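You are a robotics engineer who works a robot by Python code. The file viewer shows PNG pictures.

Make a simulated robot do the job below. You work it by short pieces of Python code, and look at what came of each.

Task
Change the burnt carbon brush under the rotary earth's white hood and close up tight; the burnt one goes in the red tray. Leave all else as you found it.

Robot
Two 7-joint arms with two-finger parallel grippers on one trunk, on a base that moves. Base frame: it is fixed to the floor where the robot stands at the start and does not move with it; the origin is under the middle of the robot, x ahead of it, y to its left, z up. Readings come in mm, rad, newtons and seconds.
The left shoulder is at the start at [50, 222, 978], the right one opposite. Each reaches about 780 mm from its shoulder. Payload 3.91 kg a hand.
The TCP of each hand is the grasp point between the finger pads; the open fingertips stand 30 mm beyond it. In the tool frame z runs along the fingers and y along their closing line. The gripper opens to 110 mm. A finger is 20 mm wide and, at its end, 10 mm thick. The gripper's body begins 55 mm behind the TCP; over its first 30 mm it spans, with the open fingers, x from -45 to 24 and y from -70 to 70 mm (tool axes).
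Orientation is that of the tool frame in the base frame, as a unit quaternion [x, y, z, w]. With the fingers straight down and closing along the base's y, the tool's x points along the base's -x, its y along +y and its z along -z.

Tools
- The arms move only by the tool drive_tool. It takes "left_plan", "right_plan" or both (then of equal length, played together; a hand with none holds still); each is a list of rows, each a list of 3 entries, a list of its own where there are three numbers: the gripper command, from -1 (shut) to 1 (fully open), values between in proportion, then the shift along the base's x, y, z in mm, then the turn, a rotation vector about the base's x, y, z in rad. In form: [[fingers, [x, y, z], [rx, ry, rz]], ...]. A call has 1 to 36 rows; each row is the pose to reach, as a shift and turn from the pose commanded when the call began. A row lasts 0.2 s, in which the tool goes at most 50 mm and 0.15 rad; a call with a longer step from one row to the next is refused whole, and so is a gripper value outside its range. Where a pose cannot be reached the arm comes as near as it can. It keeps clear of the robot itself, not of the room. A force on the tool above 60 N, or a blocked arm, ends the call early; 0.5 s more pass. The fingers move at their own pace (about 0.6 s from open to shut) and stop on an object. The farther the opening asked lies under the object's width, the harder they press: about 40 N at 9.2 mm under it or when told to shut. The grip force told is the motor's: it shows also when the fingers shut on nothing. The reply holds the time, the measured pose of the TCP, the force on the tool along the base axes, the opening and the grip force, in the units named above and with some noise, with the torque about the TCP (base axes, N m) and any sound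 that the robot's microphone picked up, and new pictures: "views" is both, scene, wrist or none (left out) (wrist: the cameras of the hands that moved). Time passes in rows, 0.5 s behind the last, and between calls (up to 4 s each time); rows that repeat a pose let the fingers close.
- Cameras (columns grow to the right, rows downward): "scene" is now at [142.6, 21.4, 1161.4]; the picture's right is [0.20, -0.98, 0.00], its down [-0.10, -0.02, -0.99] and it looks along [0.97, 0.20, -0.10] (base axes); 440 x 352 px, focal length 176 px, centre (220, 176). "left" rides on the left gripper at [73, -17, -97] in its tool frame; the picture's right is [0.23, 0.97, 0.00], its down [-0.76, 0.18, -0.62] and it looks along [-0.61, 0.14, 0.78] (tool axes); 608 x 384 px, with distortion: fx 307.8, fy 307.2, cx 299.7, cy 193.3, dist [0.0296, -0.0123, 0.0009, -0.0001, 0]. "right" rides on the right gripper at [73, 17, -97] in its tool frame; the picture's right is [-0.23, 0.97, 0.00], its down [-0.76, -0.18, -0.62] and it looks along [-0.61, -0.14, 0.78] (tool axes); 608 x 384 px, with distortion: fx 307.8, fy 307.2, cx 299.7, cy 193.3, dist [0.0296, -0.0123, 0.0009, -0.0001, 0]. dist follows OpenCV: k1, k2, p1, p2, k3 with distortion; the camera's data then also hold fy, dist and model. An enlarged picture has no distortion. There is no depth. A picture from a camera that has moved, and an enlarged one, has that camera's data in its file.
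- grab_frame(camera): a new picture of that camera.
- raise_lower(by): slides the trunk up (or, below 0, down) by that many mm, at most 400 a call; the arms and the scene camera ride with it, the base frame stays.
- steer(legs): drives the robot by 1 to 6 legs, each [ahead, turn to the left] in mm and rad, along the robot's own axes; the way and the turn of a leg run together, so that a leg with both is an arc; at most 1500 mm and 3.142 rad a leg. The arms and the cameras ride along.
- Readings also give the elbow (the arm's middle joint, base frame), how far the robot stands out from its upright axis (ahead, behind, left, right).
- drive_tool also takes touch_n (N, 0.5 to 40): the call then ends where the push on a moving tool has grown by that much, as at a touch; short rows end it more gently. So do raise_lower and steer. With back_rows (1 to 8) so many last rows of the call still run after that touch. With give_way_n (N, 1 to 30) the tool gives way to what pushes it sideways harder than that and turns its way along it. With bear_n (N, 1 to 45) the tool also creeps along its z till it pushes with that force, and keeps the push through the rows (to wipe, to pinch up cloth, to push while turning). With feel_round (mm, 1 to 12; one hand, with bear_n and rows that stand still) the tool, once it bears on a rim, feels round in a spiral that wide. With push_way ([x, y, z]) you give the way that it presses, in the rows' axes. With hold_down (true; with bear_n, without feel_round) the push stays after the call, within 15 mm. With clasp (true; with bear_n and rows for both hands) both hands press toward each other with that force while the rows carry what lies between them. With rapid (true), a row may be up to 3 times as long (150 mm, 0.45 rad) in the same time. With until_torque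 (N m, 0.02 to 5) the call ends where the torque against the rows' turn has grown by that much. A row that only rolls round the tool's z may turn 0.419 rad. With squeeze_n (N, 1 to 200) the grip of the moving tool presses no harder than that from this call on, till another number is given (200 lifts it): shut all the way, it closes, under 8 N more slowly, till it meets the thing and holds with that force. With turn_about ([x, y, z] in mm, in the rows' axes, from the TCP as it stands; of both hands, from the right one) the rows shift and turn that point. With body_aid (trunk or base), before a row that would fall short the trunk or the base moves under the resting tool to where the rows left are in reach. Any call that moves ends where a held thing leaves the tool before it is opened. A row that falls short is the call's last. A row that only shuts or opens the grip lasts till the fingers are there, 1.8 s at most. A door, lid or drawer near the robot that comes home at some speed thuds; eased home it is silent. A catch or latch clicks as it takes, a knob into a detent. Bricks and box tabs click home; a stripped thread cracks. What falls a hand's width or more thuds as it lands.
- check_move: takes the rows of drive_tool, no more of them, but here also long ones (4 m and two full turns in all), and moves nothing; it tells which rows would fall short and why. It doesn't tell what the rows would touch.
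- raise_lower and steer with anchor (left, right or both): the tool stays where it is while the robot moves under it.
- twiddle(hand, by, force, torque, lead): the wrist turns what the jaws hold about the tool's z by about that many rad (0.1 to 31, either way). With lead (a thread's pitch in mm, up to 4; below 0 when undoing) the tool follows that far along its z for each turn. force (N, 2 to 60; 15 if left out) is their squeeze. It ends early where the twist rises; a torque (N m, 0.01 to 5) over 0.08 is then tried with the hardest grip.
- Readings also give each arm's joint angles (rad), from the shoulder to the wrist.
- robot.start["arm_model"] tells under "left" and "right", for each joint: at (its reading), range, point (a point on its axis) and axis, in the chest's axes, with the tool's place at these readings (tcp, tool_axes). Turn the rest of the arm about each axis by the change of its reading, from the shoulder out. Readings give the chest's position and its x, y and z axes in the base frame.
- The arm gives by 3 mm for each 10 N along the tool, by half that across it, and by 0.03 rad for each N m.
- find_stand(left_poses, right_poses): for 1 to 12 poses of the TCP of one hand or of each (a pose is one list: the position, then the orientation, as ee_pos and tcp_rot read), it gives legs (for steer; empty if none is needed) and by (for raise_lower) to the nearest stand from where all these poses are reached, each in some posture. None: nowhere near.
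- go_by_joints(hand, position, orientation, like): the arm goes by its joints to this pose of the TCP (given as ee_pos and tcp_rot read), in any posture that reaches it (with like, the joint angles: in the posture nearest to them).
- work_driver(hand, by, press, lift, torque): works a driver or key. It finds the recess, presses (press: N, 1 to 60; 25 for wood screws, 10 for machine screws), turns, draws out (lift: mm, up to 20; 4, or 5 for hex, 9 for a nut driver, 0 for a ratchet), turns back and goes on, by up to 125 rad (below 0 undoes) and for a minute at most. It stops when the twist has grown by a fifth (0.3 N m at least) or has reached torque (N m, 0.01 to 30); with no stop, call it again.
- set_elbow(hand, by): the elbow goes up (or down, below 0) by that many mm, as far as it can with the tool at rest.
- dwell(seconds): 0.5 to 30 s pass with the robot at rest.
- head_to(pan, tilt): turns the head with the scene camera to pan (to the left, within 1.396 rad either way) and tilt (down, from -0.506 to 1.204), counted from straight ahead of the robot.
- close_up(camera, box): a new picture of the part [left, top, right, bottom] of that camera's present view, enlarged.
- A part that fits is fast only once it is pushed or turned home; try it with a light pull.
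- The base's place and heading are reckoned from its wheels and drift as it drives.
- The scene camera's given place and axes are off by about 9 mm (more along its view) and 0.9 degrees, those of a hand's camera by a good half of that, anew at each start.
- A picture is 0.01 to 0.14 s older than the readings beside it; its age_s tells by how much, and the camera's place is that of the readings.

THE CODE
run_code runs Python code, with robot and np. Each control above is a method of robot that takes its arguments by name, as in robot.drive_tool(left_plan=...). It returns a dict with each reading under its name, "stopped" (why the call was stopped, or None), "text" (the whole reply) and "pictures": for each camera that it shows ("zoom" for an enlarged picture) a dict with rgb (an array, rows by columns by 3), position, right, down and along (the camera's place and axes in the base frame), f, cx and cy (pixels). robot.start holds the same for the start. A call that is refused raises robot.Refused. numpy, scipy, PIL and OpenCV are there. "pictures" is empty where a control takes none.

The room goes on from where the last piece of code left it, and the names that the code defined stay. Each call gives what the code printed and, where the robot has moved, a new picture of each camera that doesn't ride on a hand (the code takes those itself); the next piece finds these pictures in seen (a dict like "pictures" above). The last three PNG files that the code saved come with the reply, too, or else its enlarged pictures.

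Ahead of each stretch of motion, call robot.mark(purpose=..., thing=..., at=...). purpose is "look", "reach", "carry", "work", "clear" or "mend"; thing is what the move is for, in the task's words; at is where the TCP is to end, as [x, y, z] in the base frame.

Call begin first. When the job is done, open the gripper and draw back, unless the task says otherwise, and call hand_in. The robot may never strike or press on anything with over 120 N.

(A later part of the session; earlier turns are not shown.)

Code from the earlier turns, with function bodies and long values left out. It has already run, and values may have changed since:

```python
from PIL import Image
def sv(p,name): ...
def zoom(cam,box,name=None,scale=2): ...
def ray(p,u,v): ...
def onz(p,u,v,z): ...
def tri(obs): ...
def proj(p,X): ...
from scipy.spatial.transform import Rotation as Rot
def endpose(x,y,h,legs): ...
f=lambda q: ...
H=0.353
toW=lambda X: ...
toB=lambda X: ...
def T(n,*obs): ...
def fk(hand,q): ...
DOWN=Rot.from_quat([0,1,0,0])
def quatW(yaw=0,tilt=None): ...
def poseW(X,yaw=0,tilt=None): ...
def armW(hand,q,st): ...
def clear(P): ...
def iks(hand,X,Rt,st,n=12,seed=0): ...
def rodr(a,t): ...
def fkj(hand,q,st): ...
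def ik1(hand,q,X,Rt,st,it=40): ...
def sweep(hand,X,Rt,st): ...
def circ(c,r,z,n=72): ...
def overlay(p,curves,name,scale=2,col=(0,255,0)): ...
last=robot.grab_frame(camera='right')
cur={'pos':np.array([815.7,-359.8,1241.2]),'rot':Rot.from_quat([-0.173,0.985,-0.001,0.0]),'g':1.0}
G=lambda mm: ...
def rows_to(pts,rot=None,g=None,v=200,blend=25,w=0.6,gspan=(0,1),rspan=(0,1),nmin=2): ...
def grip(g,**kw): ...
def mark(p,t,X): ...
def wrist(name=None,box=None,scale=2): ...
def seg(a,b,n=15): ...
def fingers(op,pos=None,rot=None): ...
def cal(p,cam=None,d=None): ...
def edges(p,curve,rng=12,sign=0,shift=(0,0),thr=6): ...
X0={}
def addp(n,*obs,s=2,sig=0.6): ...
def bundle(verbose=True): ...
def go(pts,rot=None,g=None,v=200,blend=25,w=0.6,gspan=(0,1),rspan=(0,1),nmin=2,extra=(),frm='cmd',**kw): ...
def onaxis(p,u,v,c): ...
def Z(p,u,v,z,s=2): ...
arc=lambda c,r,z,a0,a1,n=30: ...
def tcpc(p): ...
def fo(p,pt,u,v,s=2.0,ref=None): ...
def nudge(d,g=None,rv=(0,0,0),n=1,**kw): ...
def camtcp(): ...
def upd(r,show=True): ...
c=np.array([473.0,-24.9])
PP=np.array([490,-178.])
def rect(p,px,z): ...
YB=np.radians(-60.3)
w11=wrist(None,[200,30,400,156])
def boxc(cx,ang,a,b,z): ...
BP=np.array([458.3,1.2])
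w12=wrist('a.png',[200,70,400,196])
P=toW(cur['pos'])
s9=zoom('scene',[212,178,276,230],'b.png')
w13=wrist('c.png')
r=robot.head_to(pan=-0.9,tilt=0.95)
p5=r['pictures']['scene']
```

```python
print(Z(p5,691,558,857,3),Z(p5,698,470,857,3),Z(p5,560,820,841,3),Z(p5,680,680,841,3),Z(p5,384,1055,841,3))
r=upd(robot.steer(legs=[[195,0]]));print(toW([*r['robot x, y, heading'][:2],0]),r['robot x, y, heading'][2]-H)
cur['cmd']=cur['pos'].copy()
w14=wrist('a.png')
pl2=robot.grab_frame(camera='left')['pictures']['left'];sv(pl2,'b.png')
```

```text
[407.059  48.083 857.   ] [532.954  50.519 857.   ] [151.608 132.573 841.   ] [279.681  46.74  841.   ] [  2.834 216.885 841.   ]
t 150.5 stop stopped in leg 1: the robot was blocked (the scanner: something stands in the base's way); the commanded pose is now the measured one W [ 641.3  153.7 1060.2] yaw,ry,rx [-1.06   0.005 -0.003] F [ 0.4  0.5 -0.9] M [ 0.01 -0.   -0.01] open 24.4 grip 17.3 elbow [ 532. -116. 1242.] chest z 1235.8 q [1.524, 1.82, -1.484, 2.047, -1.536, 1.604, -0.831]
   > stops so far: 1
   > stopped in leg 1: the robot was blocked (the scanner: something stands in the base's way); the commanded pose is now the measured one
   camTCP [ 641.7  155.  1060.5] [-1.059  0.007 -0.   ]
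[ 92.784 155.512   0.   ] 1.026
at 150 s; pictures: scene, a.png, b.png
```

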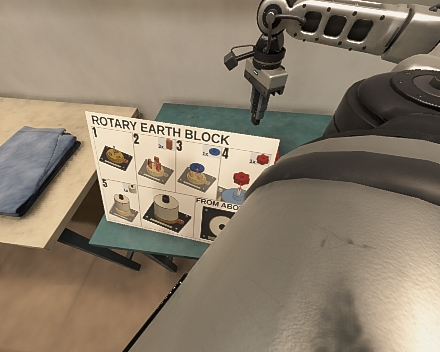

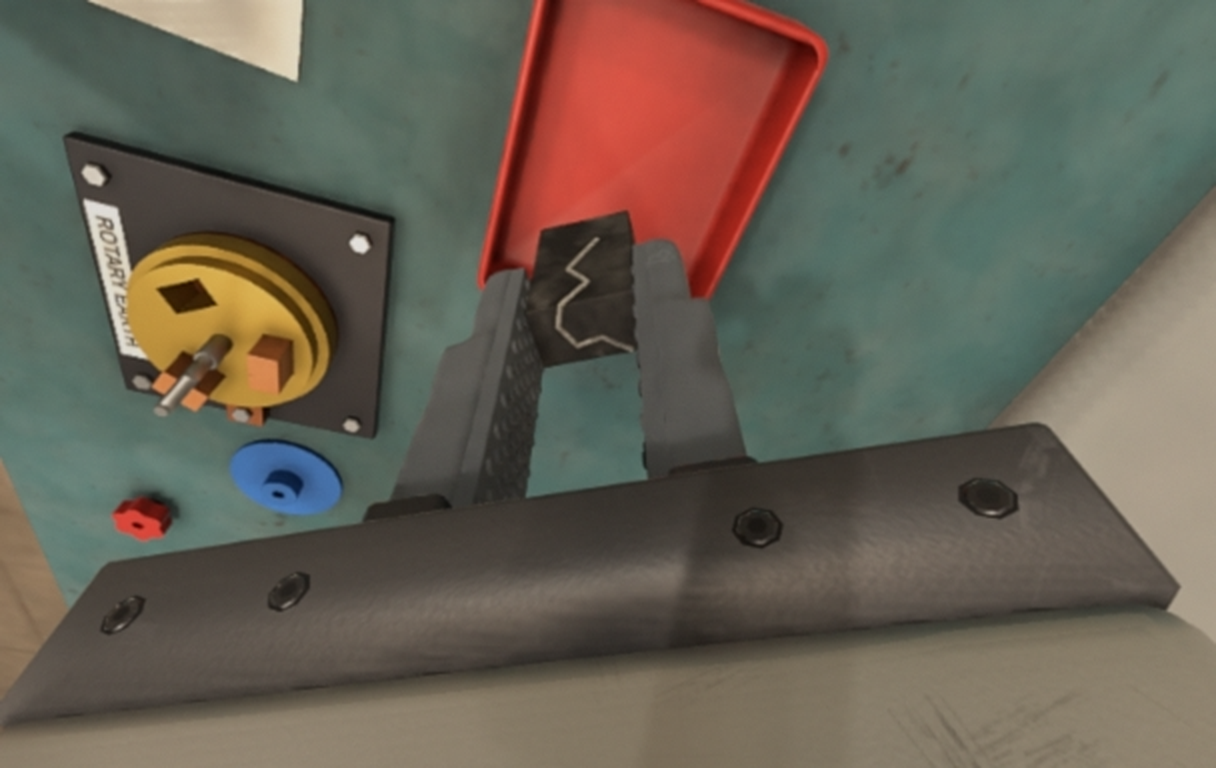

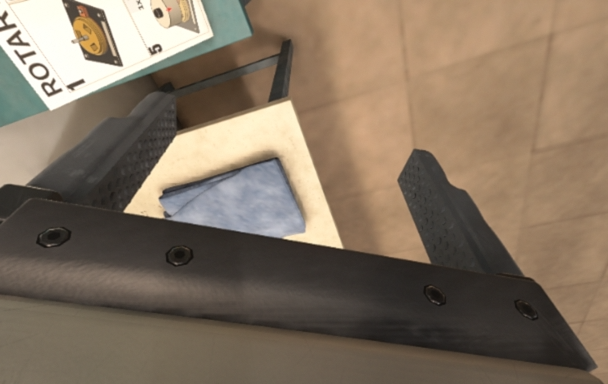

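```python
for n,u,v in [('boltFL',94,174),('boltBL',359,243),('boltBR',352,425),('stud',162,409),('cardfootBR',298,81)]:
    z={'stud':937.5,'cardfootBR':844}.get(n,855);print(n,Z(w14,u,v,z),X0[n])
print([Z(w14,u,v,880) for u,v in [(828,45),(478,282),(712,297)]])
ST2=(92.8-2,155.5-2,1.026,1236)
P,x,R,J=fkj('right',np.array(last['right_joint angles']),ST2);print(x,P[3],P[1])
for X,yaw in [([665,130,900],-0.8),([650,300,1030],-0.8),([640,440,1030],-0.8),([650,460,900],-0.1),([650,460,900],-1.67),([670,500,900],-0.1)]:
    o=sweep('right',X,(Rot.from_euler('z',yaw)*DOWN).as_matrix(),ST2)
    o2=sorted(o,key=lambda e:abs(e[2][2]+1.6))
    print('  ',X,yaw,[(round(a),b.round().tolist()) for a,b,c_ in (o[:1]+o2[:1]+o[-1:])],o2[0][2] if o else '')
# brush bottom in tool frame
def intool(p,u,v,axis,val):
    o,d=ray(cal(p),u/2,v/2);t,R=tcpc(p);o=R.inv().apply(o-t);d=R.inv().apply(d);return o+d*(val-o[axis])/d[axis]
print(intool(w14,541,230,0,7.5),intool(w14,629,211,0,7.5),intool(w12,383,526,0,7.5),intool(w12,441,692,0,-7.5))
```

```text
boltFL [413.53   50.295 855.   ] [407.786  44.007 859.187]
boltBL [539.831  50.227 855.   ] [536.022  43.789 857.522]
boltBR [541.572 -86.11  855.   ] [537.16  -93.37  855.467]
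stud [477.955 -16.081 937.5  ] [473.287 -24.854 938.157]
cardfootBR [506.032 119.739 844.   ] [501.665 113.801 847.154]
[array([722.449, 205.988, 880.   ]), array([605.89 ,  60.213, 880.   ]), array([723.664,  86.36 , 880.   ])]
[ 637.307  150.332 1059.964] [ 529.665 -117.049 1240.303] [ 306.745   81.108 1236.   ]
   [665, 130, 900] -0.8 [(188, [579.0, 51.0, 1354.0]), (179, [554.0, -86.0, 1246.0]), (123, [447.0, -38.0, 1001.0])] [ 1.003  1.698 -1.574  1.825 -1.652  1.006 -1.165]
   [650, 300, 1030] -0.8 [(174, [592.0, 30.0, 1305.0]), (149, [598.0, 16.0, 1236.0]), (80, [573.0, 45.0, 1107.0])] [ 1.58   1.312 -1.634  1.744 -1.578  1.517 -0.883]
   [640, 440, 1030] -0.8 [(178, [568.0, 186.0, 1336.0]), (131, [596.0, 155.0, 1233.0]), (50, [559.0, 184.0, 1114.0])] [ 1.558  0.843 -1.606  1.303 -1.567  1.526 -0.855]
   [650, 460, 900] -0.1 [(139, [561.0, 236.0, 1249.0]), (90, [575.0, 192.0, 1168.0]), (4, [506.0, 212.0, 1057.0])] [ 1.287  0.681 -1.569  1.012 -1.666  1.304 -1.672]
   [650, 460, 900] -1.67 [(138, [560.0, 238.0, 1251.0]), (91, [575.0, 193.0, 1171.0]), (2, [502.0, 214.0, 1054.0])] [ 1.301  0.681 -1.6    1.012 -1.646  1.292 -0.101]
   [670, 500, 900] -0.1 [(112, [529.0, 279.0, 1210.0]), (79, [540.0, 254.0, 1166.0]), (15, [498.0, 269.0, 1105.0])] [ 1.316  0.443 -1.595  0.568 -1.583  1.306 -1.886]
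[  7.5   -11.502  54.8  ] [ 7.5   12.205 54.715] [  7.5   -11.46   13.634] [ -7.5   -11.6    13.843]
at 150 s; pictures: none, as the robot has not moved
```

```python
TP=np.array([667,135.])
mark('carry','burnt carbon brush',[*TP,899])
go([[*TP,990],[*TP,909]],quatW(-0.8),blend=40)
go([[*TP,890]],v=20,touch_n=3)
wrist('a.png');
```

```text
t 152.0 stop None W [667.5 134.  907.8] yaw,ry,rx [-0.803 -0.002 -0.001] F [ 0.3 -0.1  0. ] M [0.01 0.01 0.01] open 24.4 grip 17.2 elbow [ 551.  -92. 1241.] chest z 1235.8 q [1.272, 1.716, -1.791, 1.847, -1.677, 1.065, -1.162]
   > right joints allow a turn about the tool's z of: [4.189, -1.745]
   > stops so far: 1
   camTCP [668.9 135.4 907.9] [-0.801  0.     0.002]
   cmd [667. 135. 909.]
t 153.5 stop stopped in row 5 (right hand): the force on the tool changed by as much as was asked; the commanded pose now lies on the row's line, as far along as the tool got W [667.4 133.6 900.4] yaw,ry,rx [-0.803 -0.002 -0.001] F [-0.2  0.2  0.2] M [ 0.03 -0.04 -0.02] open 24.4 grip 17.6 elbow [ 551.  -87. 1238.] chest z 1235.7 q [1.258, 1.707, -1.799, 1.836, -1.681, 1.04, -1.159]
   > right joints allow a turn about the tool's z of: [4.014, -1.745]
   > stops so far: 1
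   > stopped in row 5 (right hand): the force on the tool changed by as much as was asked; the commanded pose now lies on the row's line, as far along as the tool got
   camTCP [668.  133.1 903.2] [-0.802  0.    -0.   ]
at 153 s; pictures: scene, a.png
```

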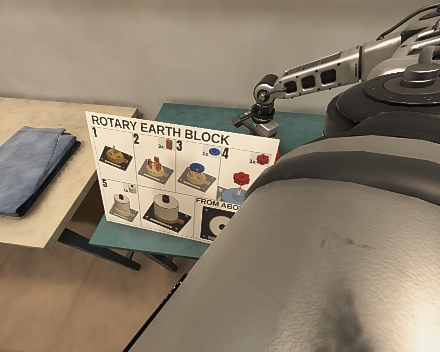

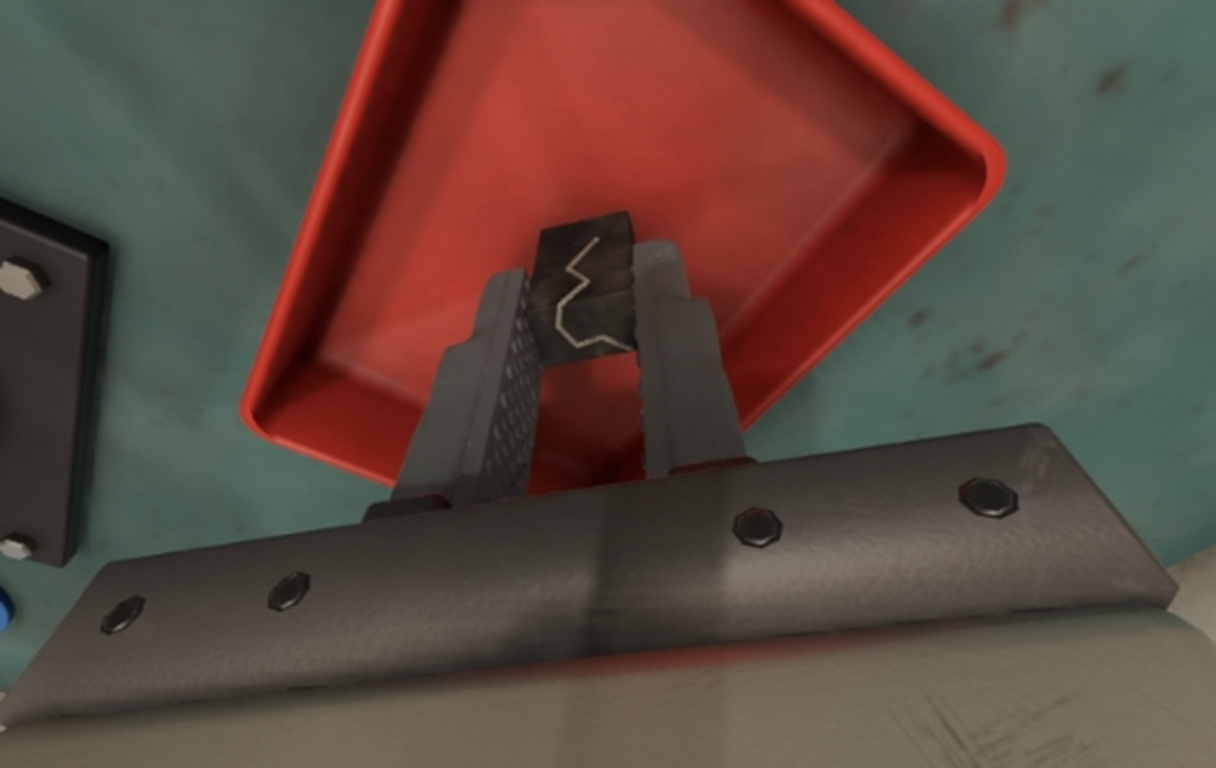

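```python
mark('clear','burnt carbon brush',[*TP,960])
grip(G(42))
wrist('b.png',scale=1)
mark('reach','new carbon brush',[655,465,905])
go([[667.5,134,1000],[655,420,1020]],quatW(-0.45),blend=45,rspan=(0.2,1))
w15=wrist('a.png')
```

```text
t 154.0 stop None W [666.2 131.5 900.5] yaw,ry,rx [-0.803 -0.002 -0.001] F [-0.1 -1.4  0.3] M [ 0.01 -0.01 -0.01] open 42.3 grip 0.1 elbow [ 553.  -89. 1237.] chest z 1235.8 q [1.258, 1.71, -1.801, 1.836, -1.681, 1.038, -1.162]
   > right_mean force: [0.22, 0.03, -0.03]
   > right joints allow a turn about the tool's z of: [4.014, -1.745]
   > stops so far: 1
   camTCP [668.4 133.3 902.2] [-0.801 -0.002  0.001]
t 156.9 stop None W [ 654.3  419.9 1018.5] yaw,ry,rx [-0.447  0.004  0.002] F [-0.3  0.9  0.1] M [-0.01  0.    0.02] open 42.3 grip 0.1 elbow [ 604.  134. 1216.] chest z 1235.9 q [1.466, 0.922, -1.504, 1.363, -1.627, 1.539, -1.229]
   > right joints allow a turn about the tool's z of: [4.189, -1.745]
   > stops so far: 1
   camTCP [ 654.6  420.5 1018.7] [-0.448  0.004  0.003]
   cmd [ 655.  420. 1020.]
at 157 s; pictures: scene, b.png, a.png
```

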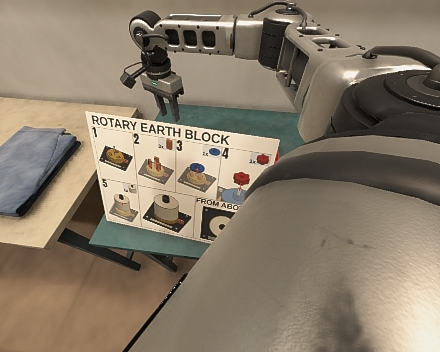

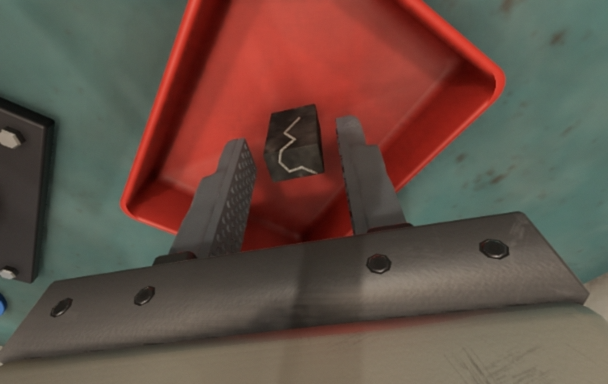

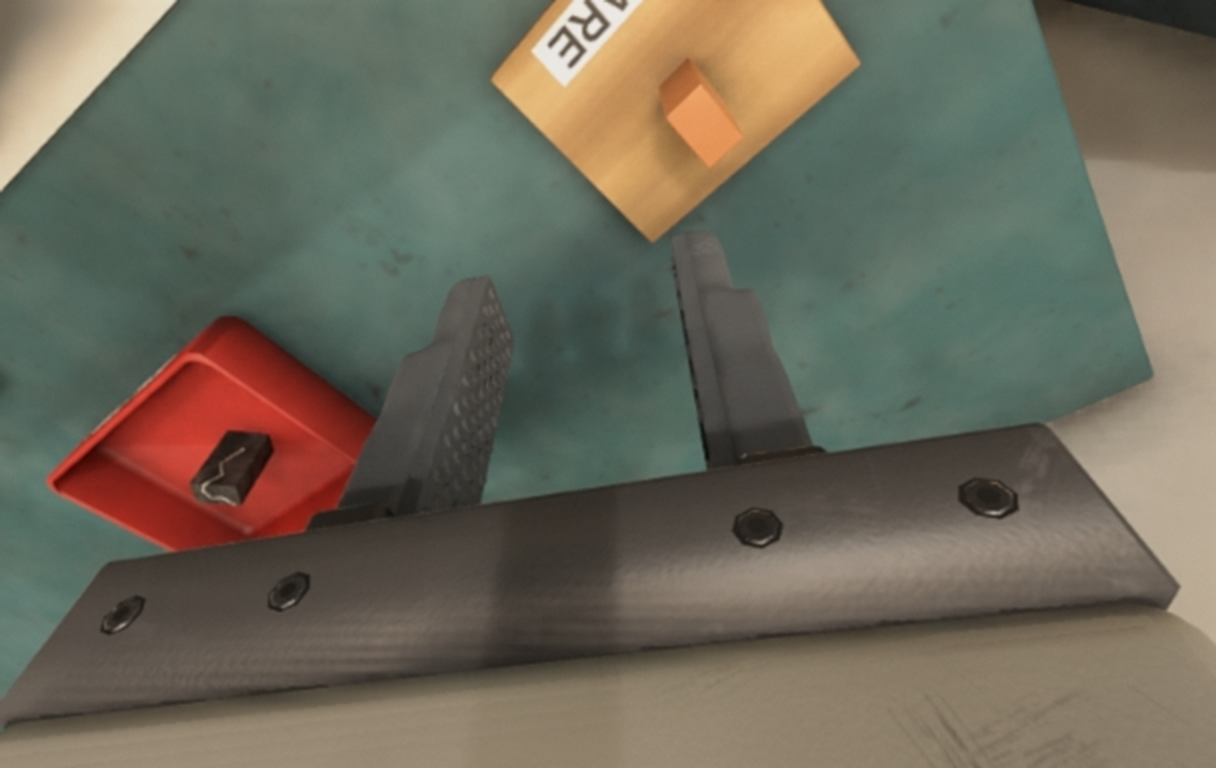

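```python
w16=wrist('a.png',[290,18,410,94])
for z in (885,890,895): rect(w15,[(666,113),(697,84),(742,137),(710,167)],z)
print([Z(w15,u,v,848) for u,v in [(491,79),(652,243),(861,64),(689,58),(659,87)]])
```

```text
c [672.386 457.234 885.   ] sides 14.33 25.62 ang 96.0 5.7
c [670.799 457.491 890.   ] sides 14.02 25.07 ang 96.0 5.7
c [669.212 457.748 895.   ] sides 13.71 24.52 ang 96.0 5.7
[array([616.086, 398.662, 848.   ]), array([713.29 , 407.925, 848.   ]), array([702.859, 515.515, 848.   ]), array([658.968, 464.39 , 848.   ]), array([660.145, 449.302, 848.   ])]
at 157 s; pictures: a.png
```

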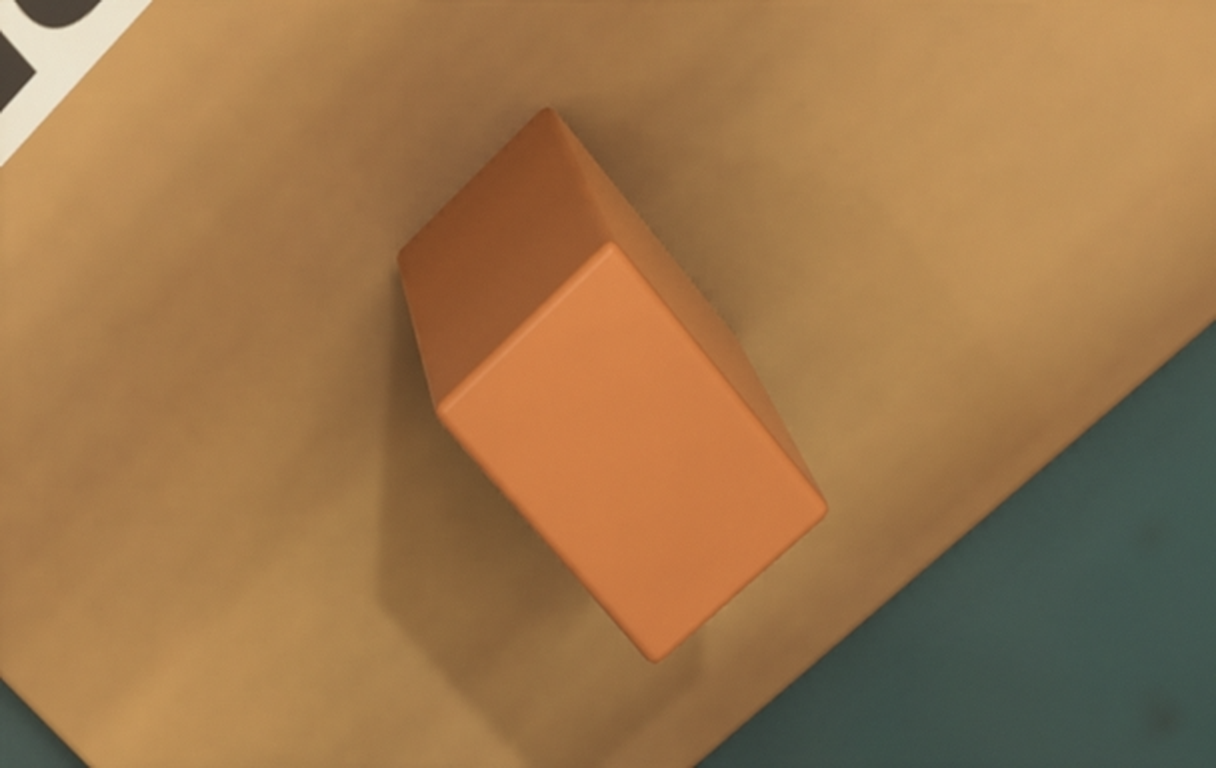

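```python
SP=rect(w16,[(434,410),(612,238),(831,510),(654,667)],889)[:2]
YS=np.radians(5.7-90)
def armclear():
    r=last;b=toW([*r['robot x, y, heading'][:2],0]);st=(b[0]-5,b[1]-6.5,r['robot x, y, heading'][2]-H,r['chest position'][2])
    P,x,R,J=fkj('right',np.array(r['right_joint angles']),st);print('   axis-to-card',round(clear(P)))
armclear()
print(robot.check_move(right_plan=rows_to([[*SP,945],[*SP,903]],quatW(YS)))['text'])
mark('reach','new carbon brush',[*SP,903])
go([[*SP,975],[*SP,938]],quatW(YS),G(40),blend=30,w=0.7)
armclear()
w17=wrist(None,[200,30,400,156])
overlay(cal(w17),fingers(last['right_opening'])+boxc(SP,YS,15,24,889)+boxc(SP,YS,15,24,848),'a.png')
```

```text
c [671.745 457.44  889.   ] sides 15.69 24.61 ang 95.8 5.6
   axis-to-card 122
every row is in reach
t 159.2 stop None W [670.5 457.3 935.8] yaw,ry,rx [-1.47   0.003 -0.002] F [-0.3 -0.4  0.2] M [-0.01  0.01 -0.01] open 39.3 grip 0.0 elbow [ 586.  188. 1178.] chest z 1235.9 q [1.323, 0.723, -1.504, 1.026, -1.676, 1.395, -0.34]
   > right joints allow a turn about the tool's z of: [3.316, -2.618]
   > stops so far: 1
   camTCP [671.3 457.2 937.6] [-1.473  0.004 -0.003]
   cmd [671.7 457.4 938. ]
   axis-to-card 97
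at 159 s; pictures: scene, a.png
```

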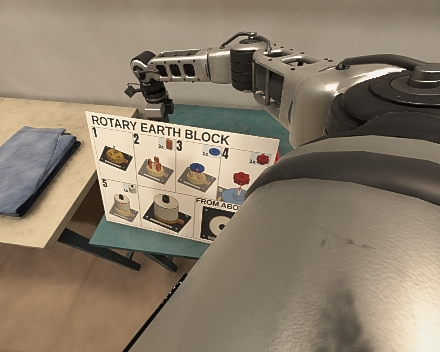

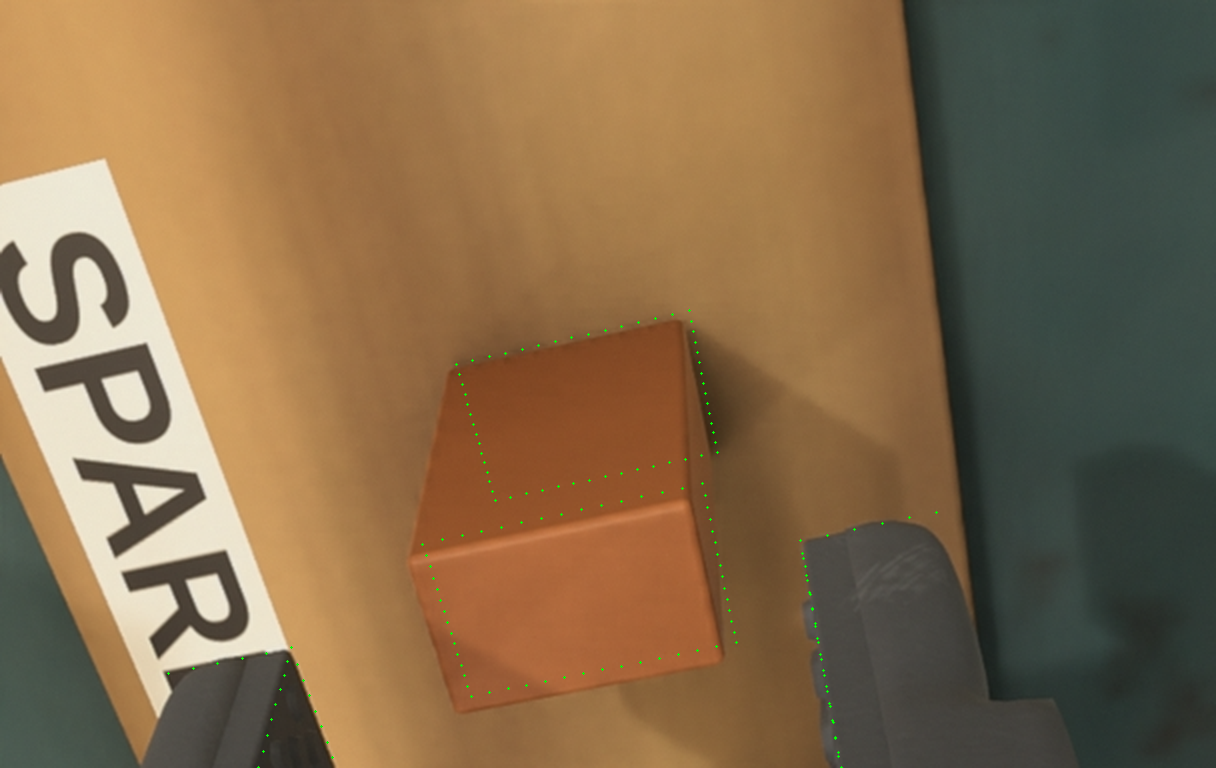

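```python
Q=[]
for a,b in [((612,238),(409,560)),((831,510),(688,499)),((654,667),(724,660)),((434,410),(458,714)),((549,104),(450,369))]:
    X,e=tri([(cal(w16),a[0]/2,a[1]/2),(cal(w17),b[0]/2,b[1]/2)]);Q.append(toW(X));print(toW(X),e)
m=np.mean(Q[:4],0);print(m)
m2=rect(w17,[(409,560),(688,499),(724,660),(458,714)],m[2])
assert abs(m[2]-891)<4
go([[m2[0],m2[1],m[2]+14.5]],quatW(YS),G(33),v=80)
armclear()
w18=wrist(None,[200,70,400,196])
overlay(cal(w18),fingers(last['right_opening'])+boxc(toW(cur['pos']),YS,15.4,24.4,m[2]),'a.png')
```

```text
[658.069 463.947 892.019] [0.2, 0.2]
[681.743 466.553 892.787] [0.1, 0.1]
[683.431 451.185 892.174] [0.2, 0.2]
[659.568 448.686 891.726] [0.0, 0.0]
[658.358 464.21  849.753] [0.4, 0.4]
[670.703 457.593 892.177]
c [670.719 457.61  892.177] sides 23.67 15.04 ang 5.9 -84.2
t 160.2 stop None W [670.6 456.2 904.1] yaw,ry,rx [-1.47  -0.004 -0.002] F [-0.5  0.2 -0.7] M [-0.01  0.   -0.04] open 32.8 grip 0.0 elbow [ 578.  190. 1166.] chest z 1235.9 q [1.269, 0.691, -1.513, 0.974, -1.693, 1.33, -0.356]
   > right joints allow a turn about the tool's z of: [3.316, -2.618]
   > stops so far: 1
   camTCP [672.3 458.1 905.3] [-1.47  -0.005 -0.   ]
   cmd [670.7 457.6 906.7]
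   axis-to-card 88
at 160 s; pictures: scene, a.png
```

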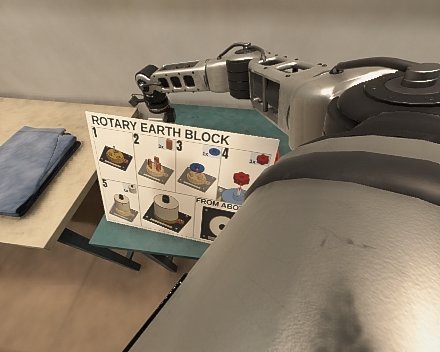

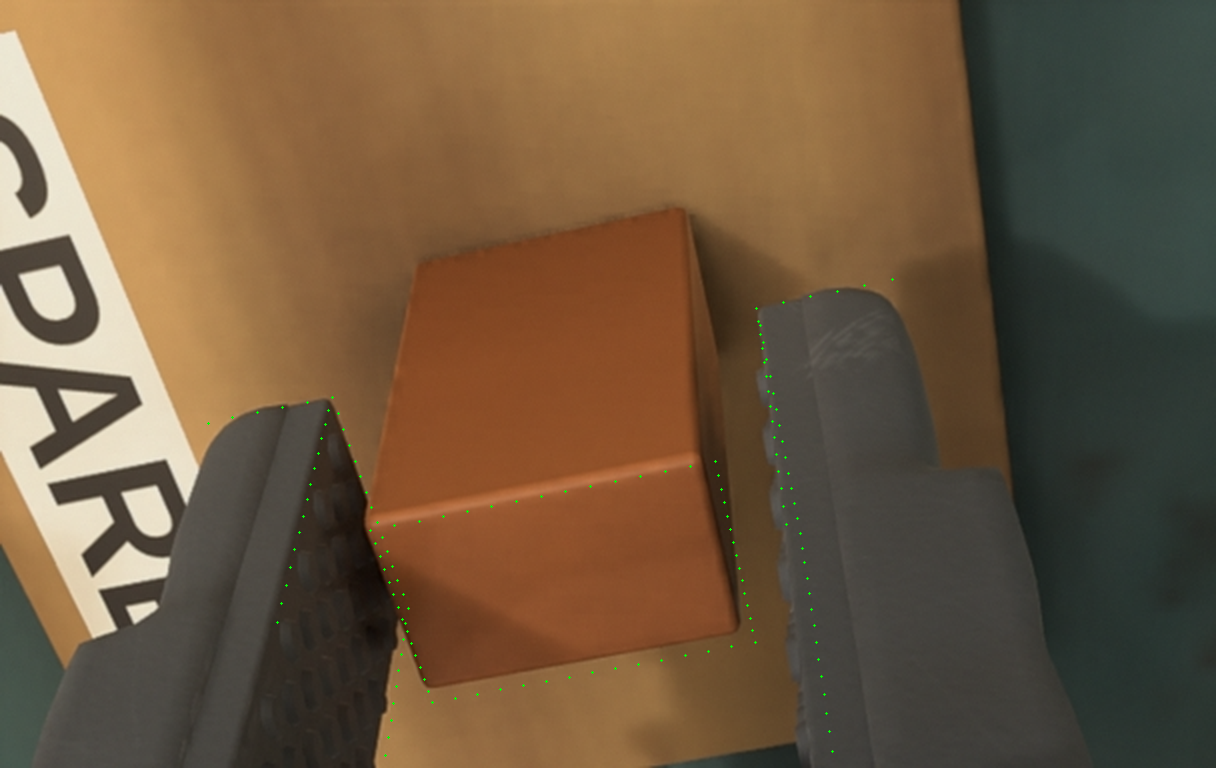

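```python
grip(-1,squeeze_n=25)
mark('carry','new carbon brush',[*BP,913])
P=toW(cur['pos'])
go([P+[0,0,100],[640,150,1025]],quatW(YB),blend=45,rspan=(0.15,1))
armclear()
w19=wrist('a.png')
r=upd(robot.steer(legs=[[-181,0]]));print(toW([*r['robot x, y, heading'][:2],0]),r['robot x, y, heading'][2]-H)
if r['stopped'] is None:
    r=upd(robot.steer(legs=[[0,-1.035]],anchor='right'));print(toW([*r['robot x, y, heading'][:2],0]),r['robot x, y, heading'][2]-H)
    robot.head_to(pan=-0.1,tilt=0.8)
cur['cmd']=cur['pos'].copy()
w20=wrist('b.png')
```

```text
t 161.1 stop None W [670.5 456.1 904.1] yaw,ry,rx [-1.467 -0.007 -0.002] F [-0.9 -0.2  0.5] M [ 0.    0.03 -0.03] open 24.3 grip 23.3 elbow [ 578.  190. 1166.] chest z 1235.9 q [1.269, 0.691, -1.515, 0.974, -1.693, 1.328, -0.356]
   > right_mean force: [-0.11, 0.13, 0.0]
   > right joints allow a turn about the tool's z of: [3.316, -2.618]
   > stops so far: 1
   camTCP [672.3 458.  905.2] [-1.47  -0.006 -0.   ]
t 164.2 stop None W [ 638.7  149.5 1023.8] yaw,ry,rx [-1.055  0.002  0.004] F [-0.6 -0.7 -0.2] M [-0.01 -0.02  0.03] open 24.3 grip 23.5 elbow [ 530. -117. 1248.] chest z 1235.9 q [1.363, 1.836, -1.478, 2.061, -1.573, 1.449, -0.831]
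   > right joints allow a turn about the tool's z of: [3.84, -2.094]
   > stops so far: 1
   camTCP [ 640.6  150.4 1024.8] [-1.056  0.001  0.003]
   cmd [ 640.  150. 1025.]
   axis-to-card 192
t 166.1 stop None W [ 544.9   -3.8 1025.2] yaw,ry,rx [-1.06   0.002  0.001] F [-0.4 -0.1 -0.8] M [-0.01  0.01  0.01] open 24.3 grip 22.2 elbow [ 433. -270. 1248.] chest z 1235.7 q [1.363, 1.838, -1.477, 2.063, -1.571, 1.45, -0.829]
   > stops so far: 1
   camTCP [ 546.9   -3.5 1026.4] [-1.062  0.002  0.002]
[2.756 3.141 0.   ] 1.025
t 175.1 stop None W [ 546.8   -8.5 1024.2] yaw,ry,rx [-1.074  0.004  0.001] F [-0.9 -1.  -0.3] M [0.   0.   0.02] open 24.3 grip 23.0 elbow [ 342. -213. 1212.] chest z 1235.7 q [1.487, 0.033, -1.482, 0.922, -1.688, 1.592, -1.204]
   > stops so far: 1
   camTCP [ 548.    -8.7 1024.3] [-1.076  0.003  0.   ]
[0.716 3.679 0.   ] -0.024999999999999967
at 177 s; pictures: scene, a.png, b.png
```

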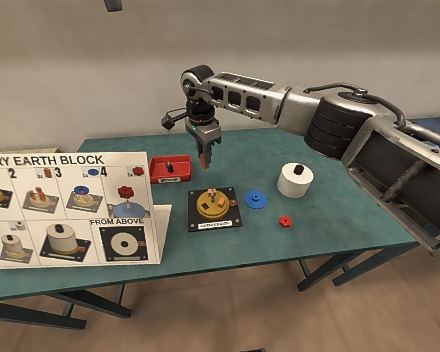

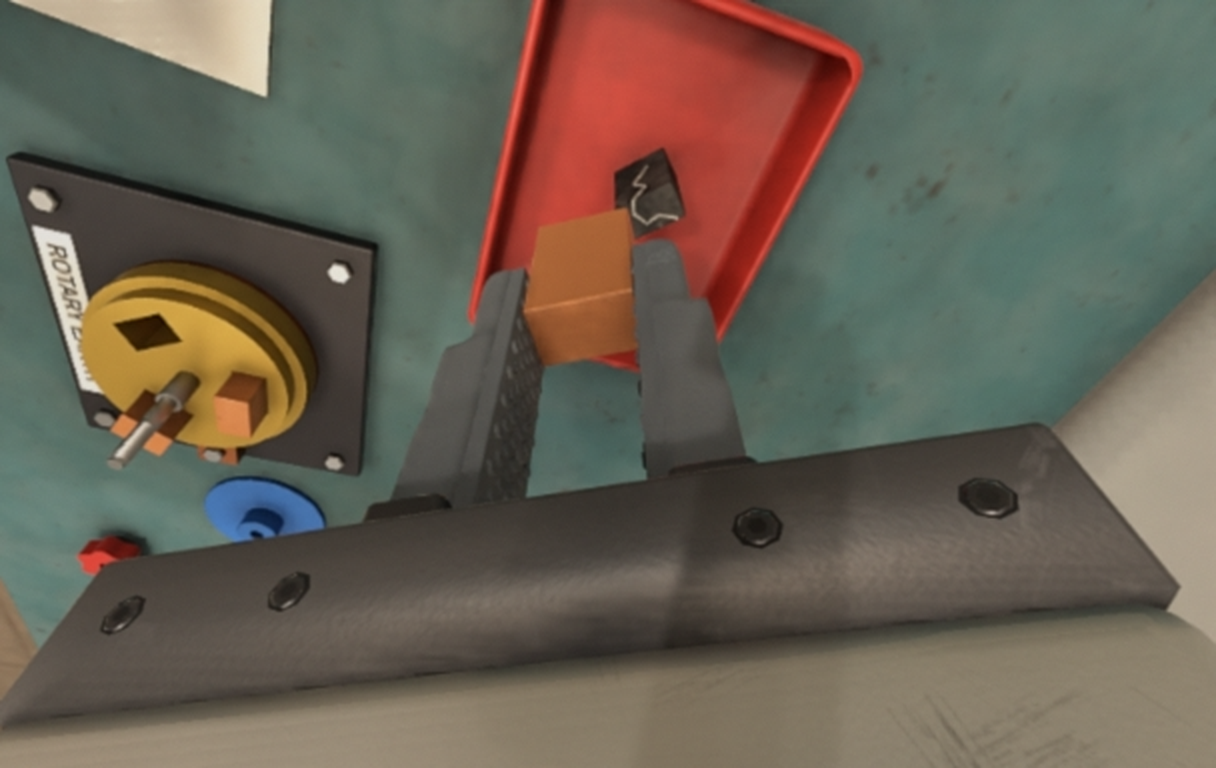

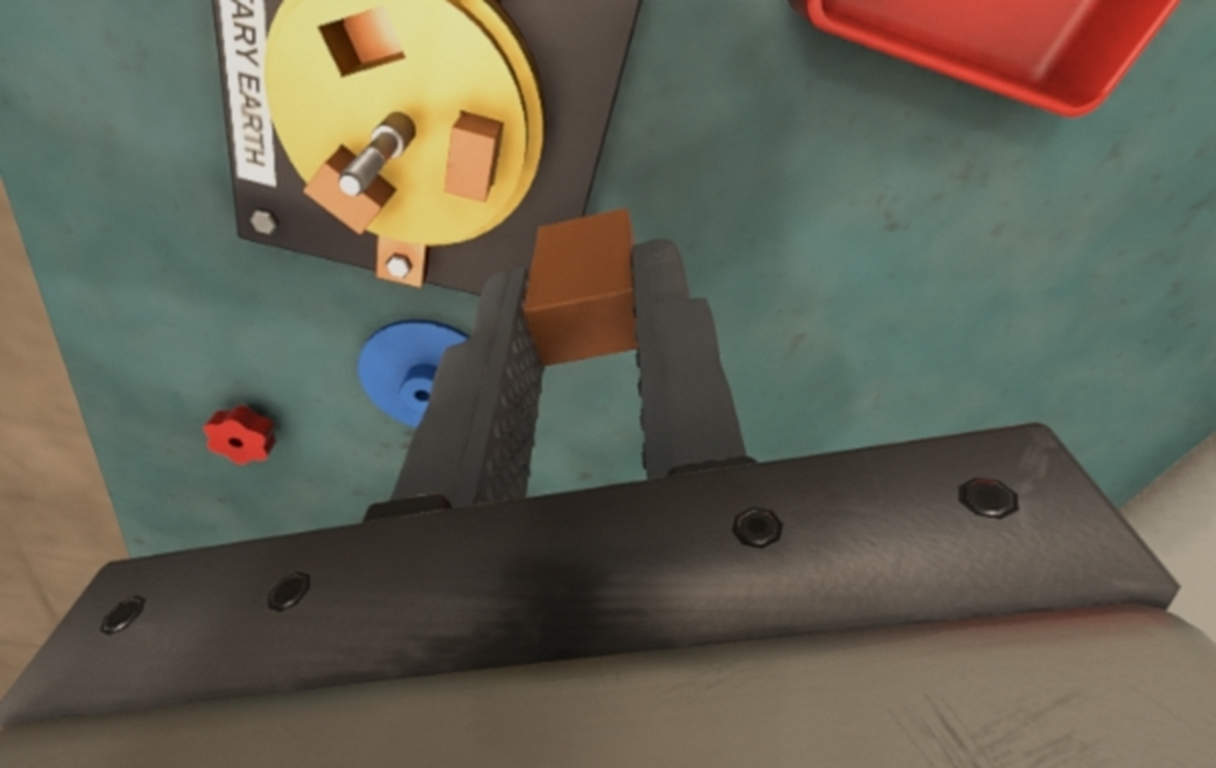

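```python
pairs=[((301,67),(318,28),878.5),((367,49),(380,8),878.5),((393,101),(405,57),878.5),((325,118),(341,77),878.5),((330,244),(350,185),937.5),((239,258),(262,222),855),((382,307),(398,266),867),((208,477),(236,442),862),((404,433),(422,395),858.5)]
A=np.array([Z(w13,*a,z) for a,b,z in pairs]);Bn=np.array([Z(w20,*b,z) for a,b,z in pairs]);print(np.c_[A,Bn-A])
s10=zoom('scene',[184,182,248,234],'a.png')
w21=wrist('b.png',[200,70,400,196])
```

```text
[[ 446.965    2.261  878.5     -0.373   -0.551    0.   ]
 [ 466.966   13.872  878.5     -0.121   -0.329    0.   ]
 [ 476.141    0.644  878.5     -0.132    0.127    0.   ]
 [ 454.624  -11.662  878.5     -0.331   -0.39     0.   ]
 [ 476.07   -23.792  937.5     -0.326   -0.157    0.   ]
 [ 412.626  -91.616  855.       0.147   -0.169    0.   ]
 [ 476.16   -90.219  867.       0.257   -0.256    0.   ]
 [ 391.912 -234.364  862.       0.798   -0.576    0.   ]
 [ 491.651 -172.511  858.5      1.134   -0.671    0.   ]]
at 177 s; pictures: a.png, b.png
```

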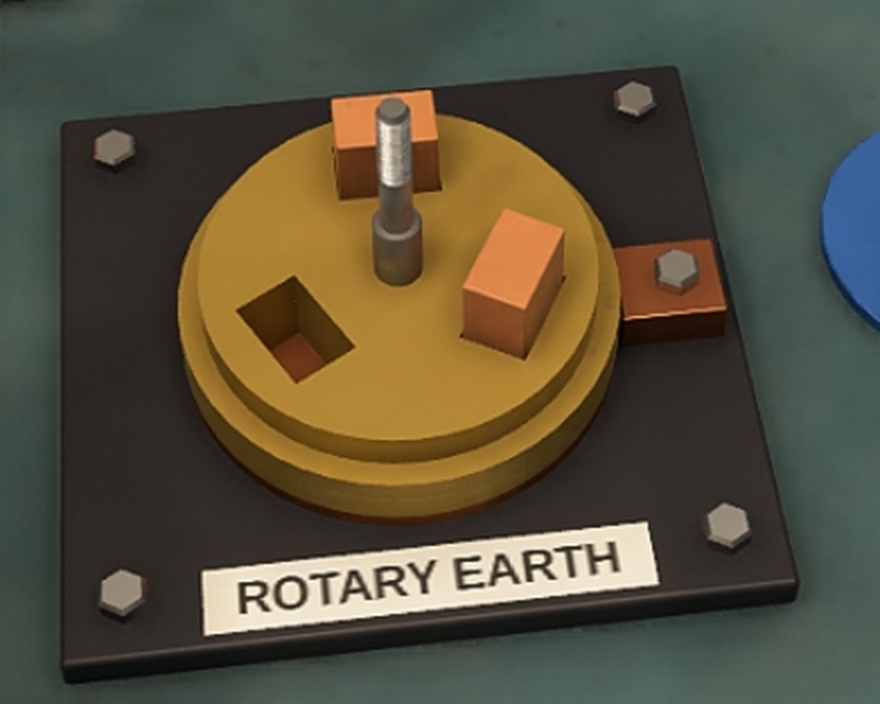

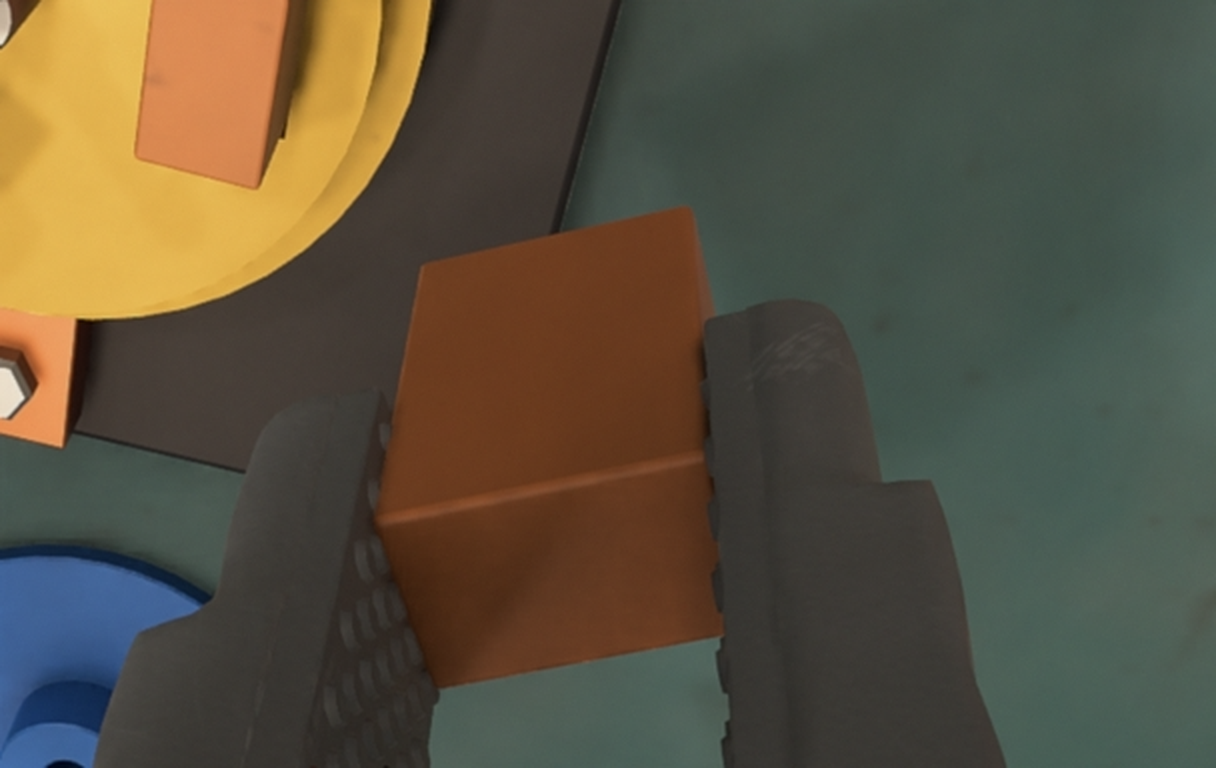

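```python
mark('carry','new carbon brush',[458.2,1.0,913])
go([[458.2,1.0,1012],[458.2,1.0,940]],quatW(np.radians(-60.2)),blend=30,v=160)
w22=wrist('a.png',[240,70,360,146]);s11=zoom('scene',[186,176,236,216],'b.png')
print(intool(w21,421,265,0,7.5),intool(w21,692,205,0,7.5),intool(w21,378,524,0,7.5),intool(w21,438,689,0,-7.5))
```

```text
t 178.5 stop None W [455.5   2.5 939.5] yaw,ry,rx [-1.049  0.004 -0.002] F [ 0.  -0.2 -0.7] M [0.   0.   0.02] open 24.3 grip 23.5 elbow [ 335. -260. 1163.] chest z 1235.7 q [1.326, 0.178, -1.583, 1.381, -1.794, 1.475, -0.897]
   > right joints allow a turn about the tool's z of: [4.014, -2.094]
   > stops so far: 1
   camTCP [457.    2.2 940.8] [-1.05   0.003 -0.   ]
   cmd [458.2   1.  940. ]
[  7.5   -12.306  56.884] [ 7.5   11.95  57.057] [  7.5   -11.866  14.033] [ -7.5   -11.867  14.288]
at 178 s; pictures: scene, a.png, b.png
```

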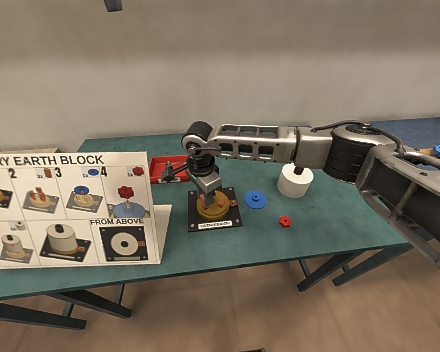

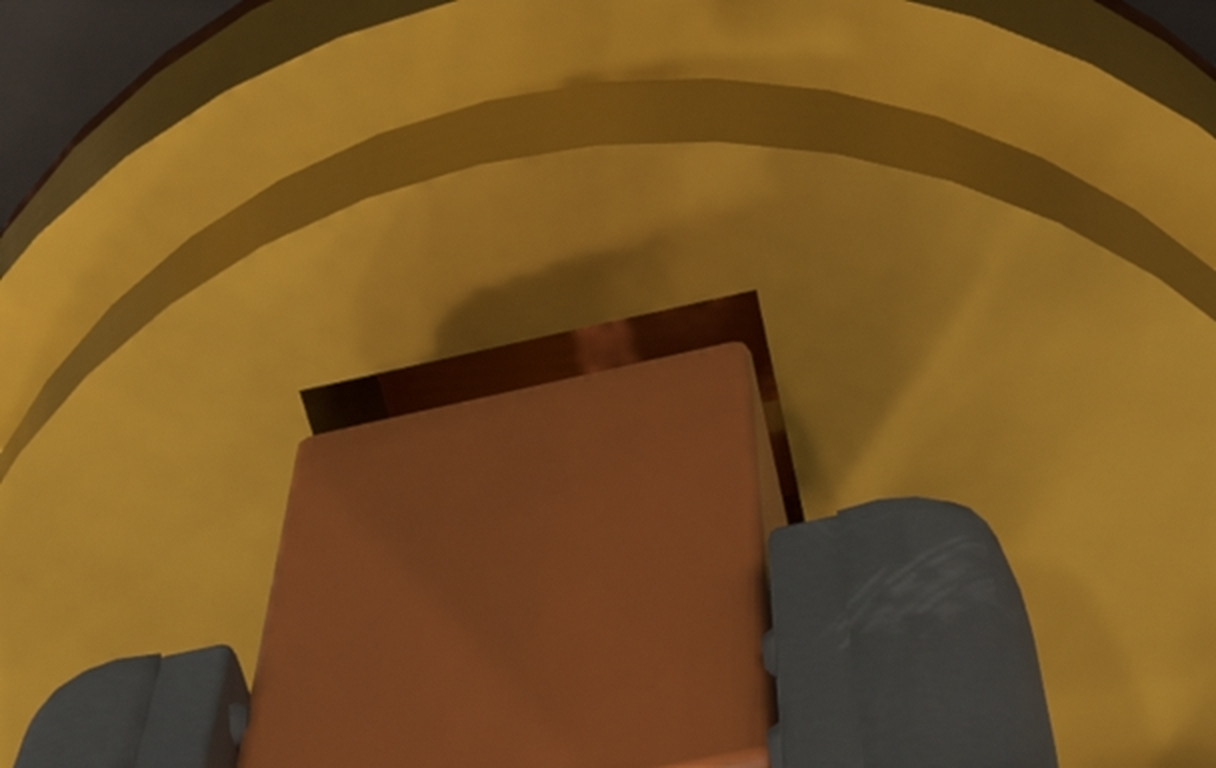

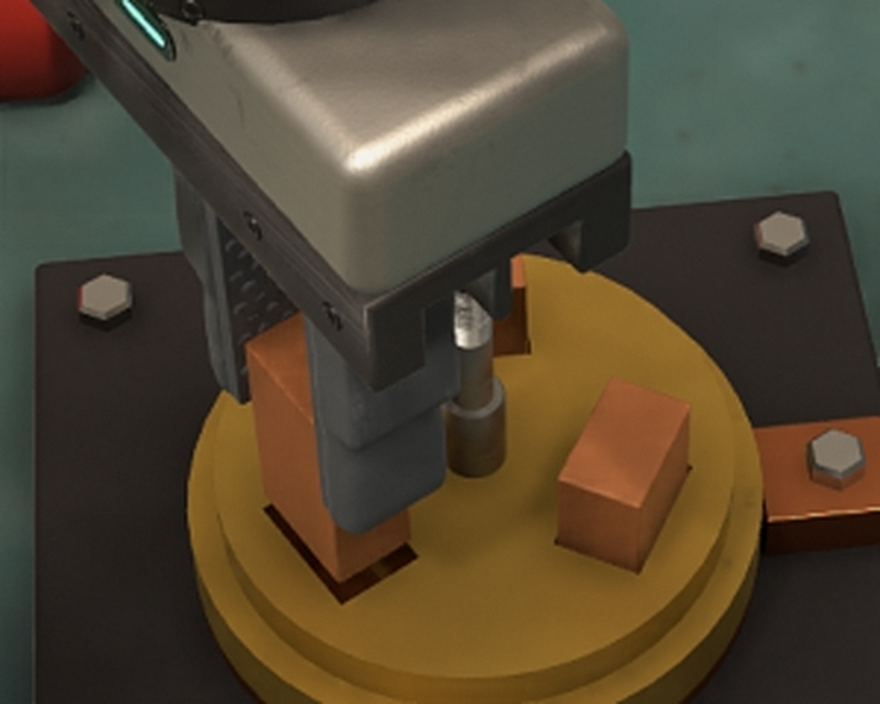

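```python
def tr2(a,b):
    X,e=tri([(cal(a[0]),a[1]/2,a[2]/2),(cal(b[0]),b[1]/2,b[2]/2)]);return toW(X),e
pk=[tr2((w22,299,391),(s11,342,604)),tr2((w22,756,290),(s11,262,510))]
bk=[tr2((w22,299,438),(s11,340,583)),tr2((w22,749,339),(s11,266,494))]
print(pk,bk)
Rz=Rot.from_euler('z',YB).as_matrix()
for a,b in zip(pk,bk): print((a[0]-b[0])@Rz)
for z in (62,63,64): print(intool(w22,299,391,2,z),intool(w22,756,290,2,z))
print(intool(w22,299,438,2,56.5),intool(w22,749,339,2,56.5))
print(intool(w12,393,391,0,8.2),intool(w11,426,463,2,67),intool(w11,694,404,2,67))
```

```text
[(array([442.754,   1.677, 879.021]), [1.5, 1.5]), (array([464.503,  14.472, 879.085]), [1.3, 1.3])] [(array([443.266,   1.662, 884.716]), [1.5, 1.5]), (array([464.359,  13.494, 883.808]), [1.4, 1.4])]
[-0.267 -0.437 -5.695]
[-0.779  0.61  -4.723]
[  8.053 -12.517  62.   ] [ 8.06  12.646 62.   ]
[  7.653 -12.718  63.   ] [ 7.661 12.602 63.   ]
[  7.254 -12.92   64.   ] [ 7.262 12.558 64.   ]
[  7.747 -12.15   56.5  ] [ 7.783 12.031 56.5  ]
[  8.2   -12.318  32.44 ] [  7.355 -12.712  67.   ] [ 7.316 12.426 67.   ]
at 178 s; pictures: none, as the robot has not moved
```

```python
mark('carry','new carbon brush',[457.2,2,912])
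d=Rz@np.array([0.2,0.1,0])
r=nudge([d[0],d[1],-33],n=11,touch_n=4)
w23=wrist('a.png',[240,70,360,146]);s11=zoom('scene',[186,176,236,216],'b.png')
```

```text
t 179.8 stop stopped in row 4 (right hand): the force on the tool changed by as much as was asked; the commanded pose now lies on the row's line, as far along as the tool got W [454.1   1.8 934.4] yaw,ry,rx [-1.049  0.004 -0.002] F [ 0.3 -0.4 -0.3] M [ 0.02 -0.02 -0.01] open 24.3 grip 23.2 elbow [ 331. -257. 1159.] chest z 1235.7 q [1.318, 0.176, -1.59, 1.377, -1.801, 1.464, -0.899]
   > right joints allow a turn about the tool's z of: [4.014, -2.094]
   > stops so far: 1
   > stopped in row 4 (right hand): the force on the tool changed by as much as was asked; the commanded pose now lies on the row's line, as far along as the tool got
   camTCP [456.6   2.1 934.9] [-1.05   0.003 -0.   ]
at 180 s; pictures: scene, a.png, b.png
```

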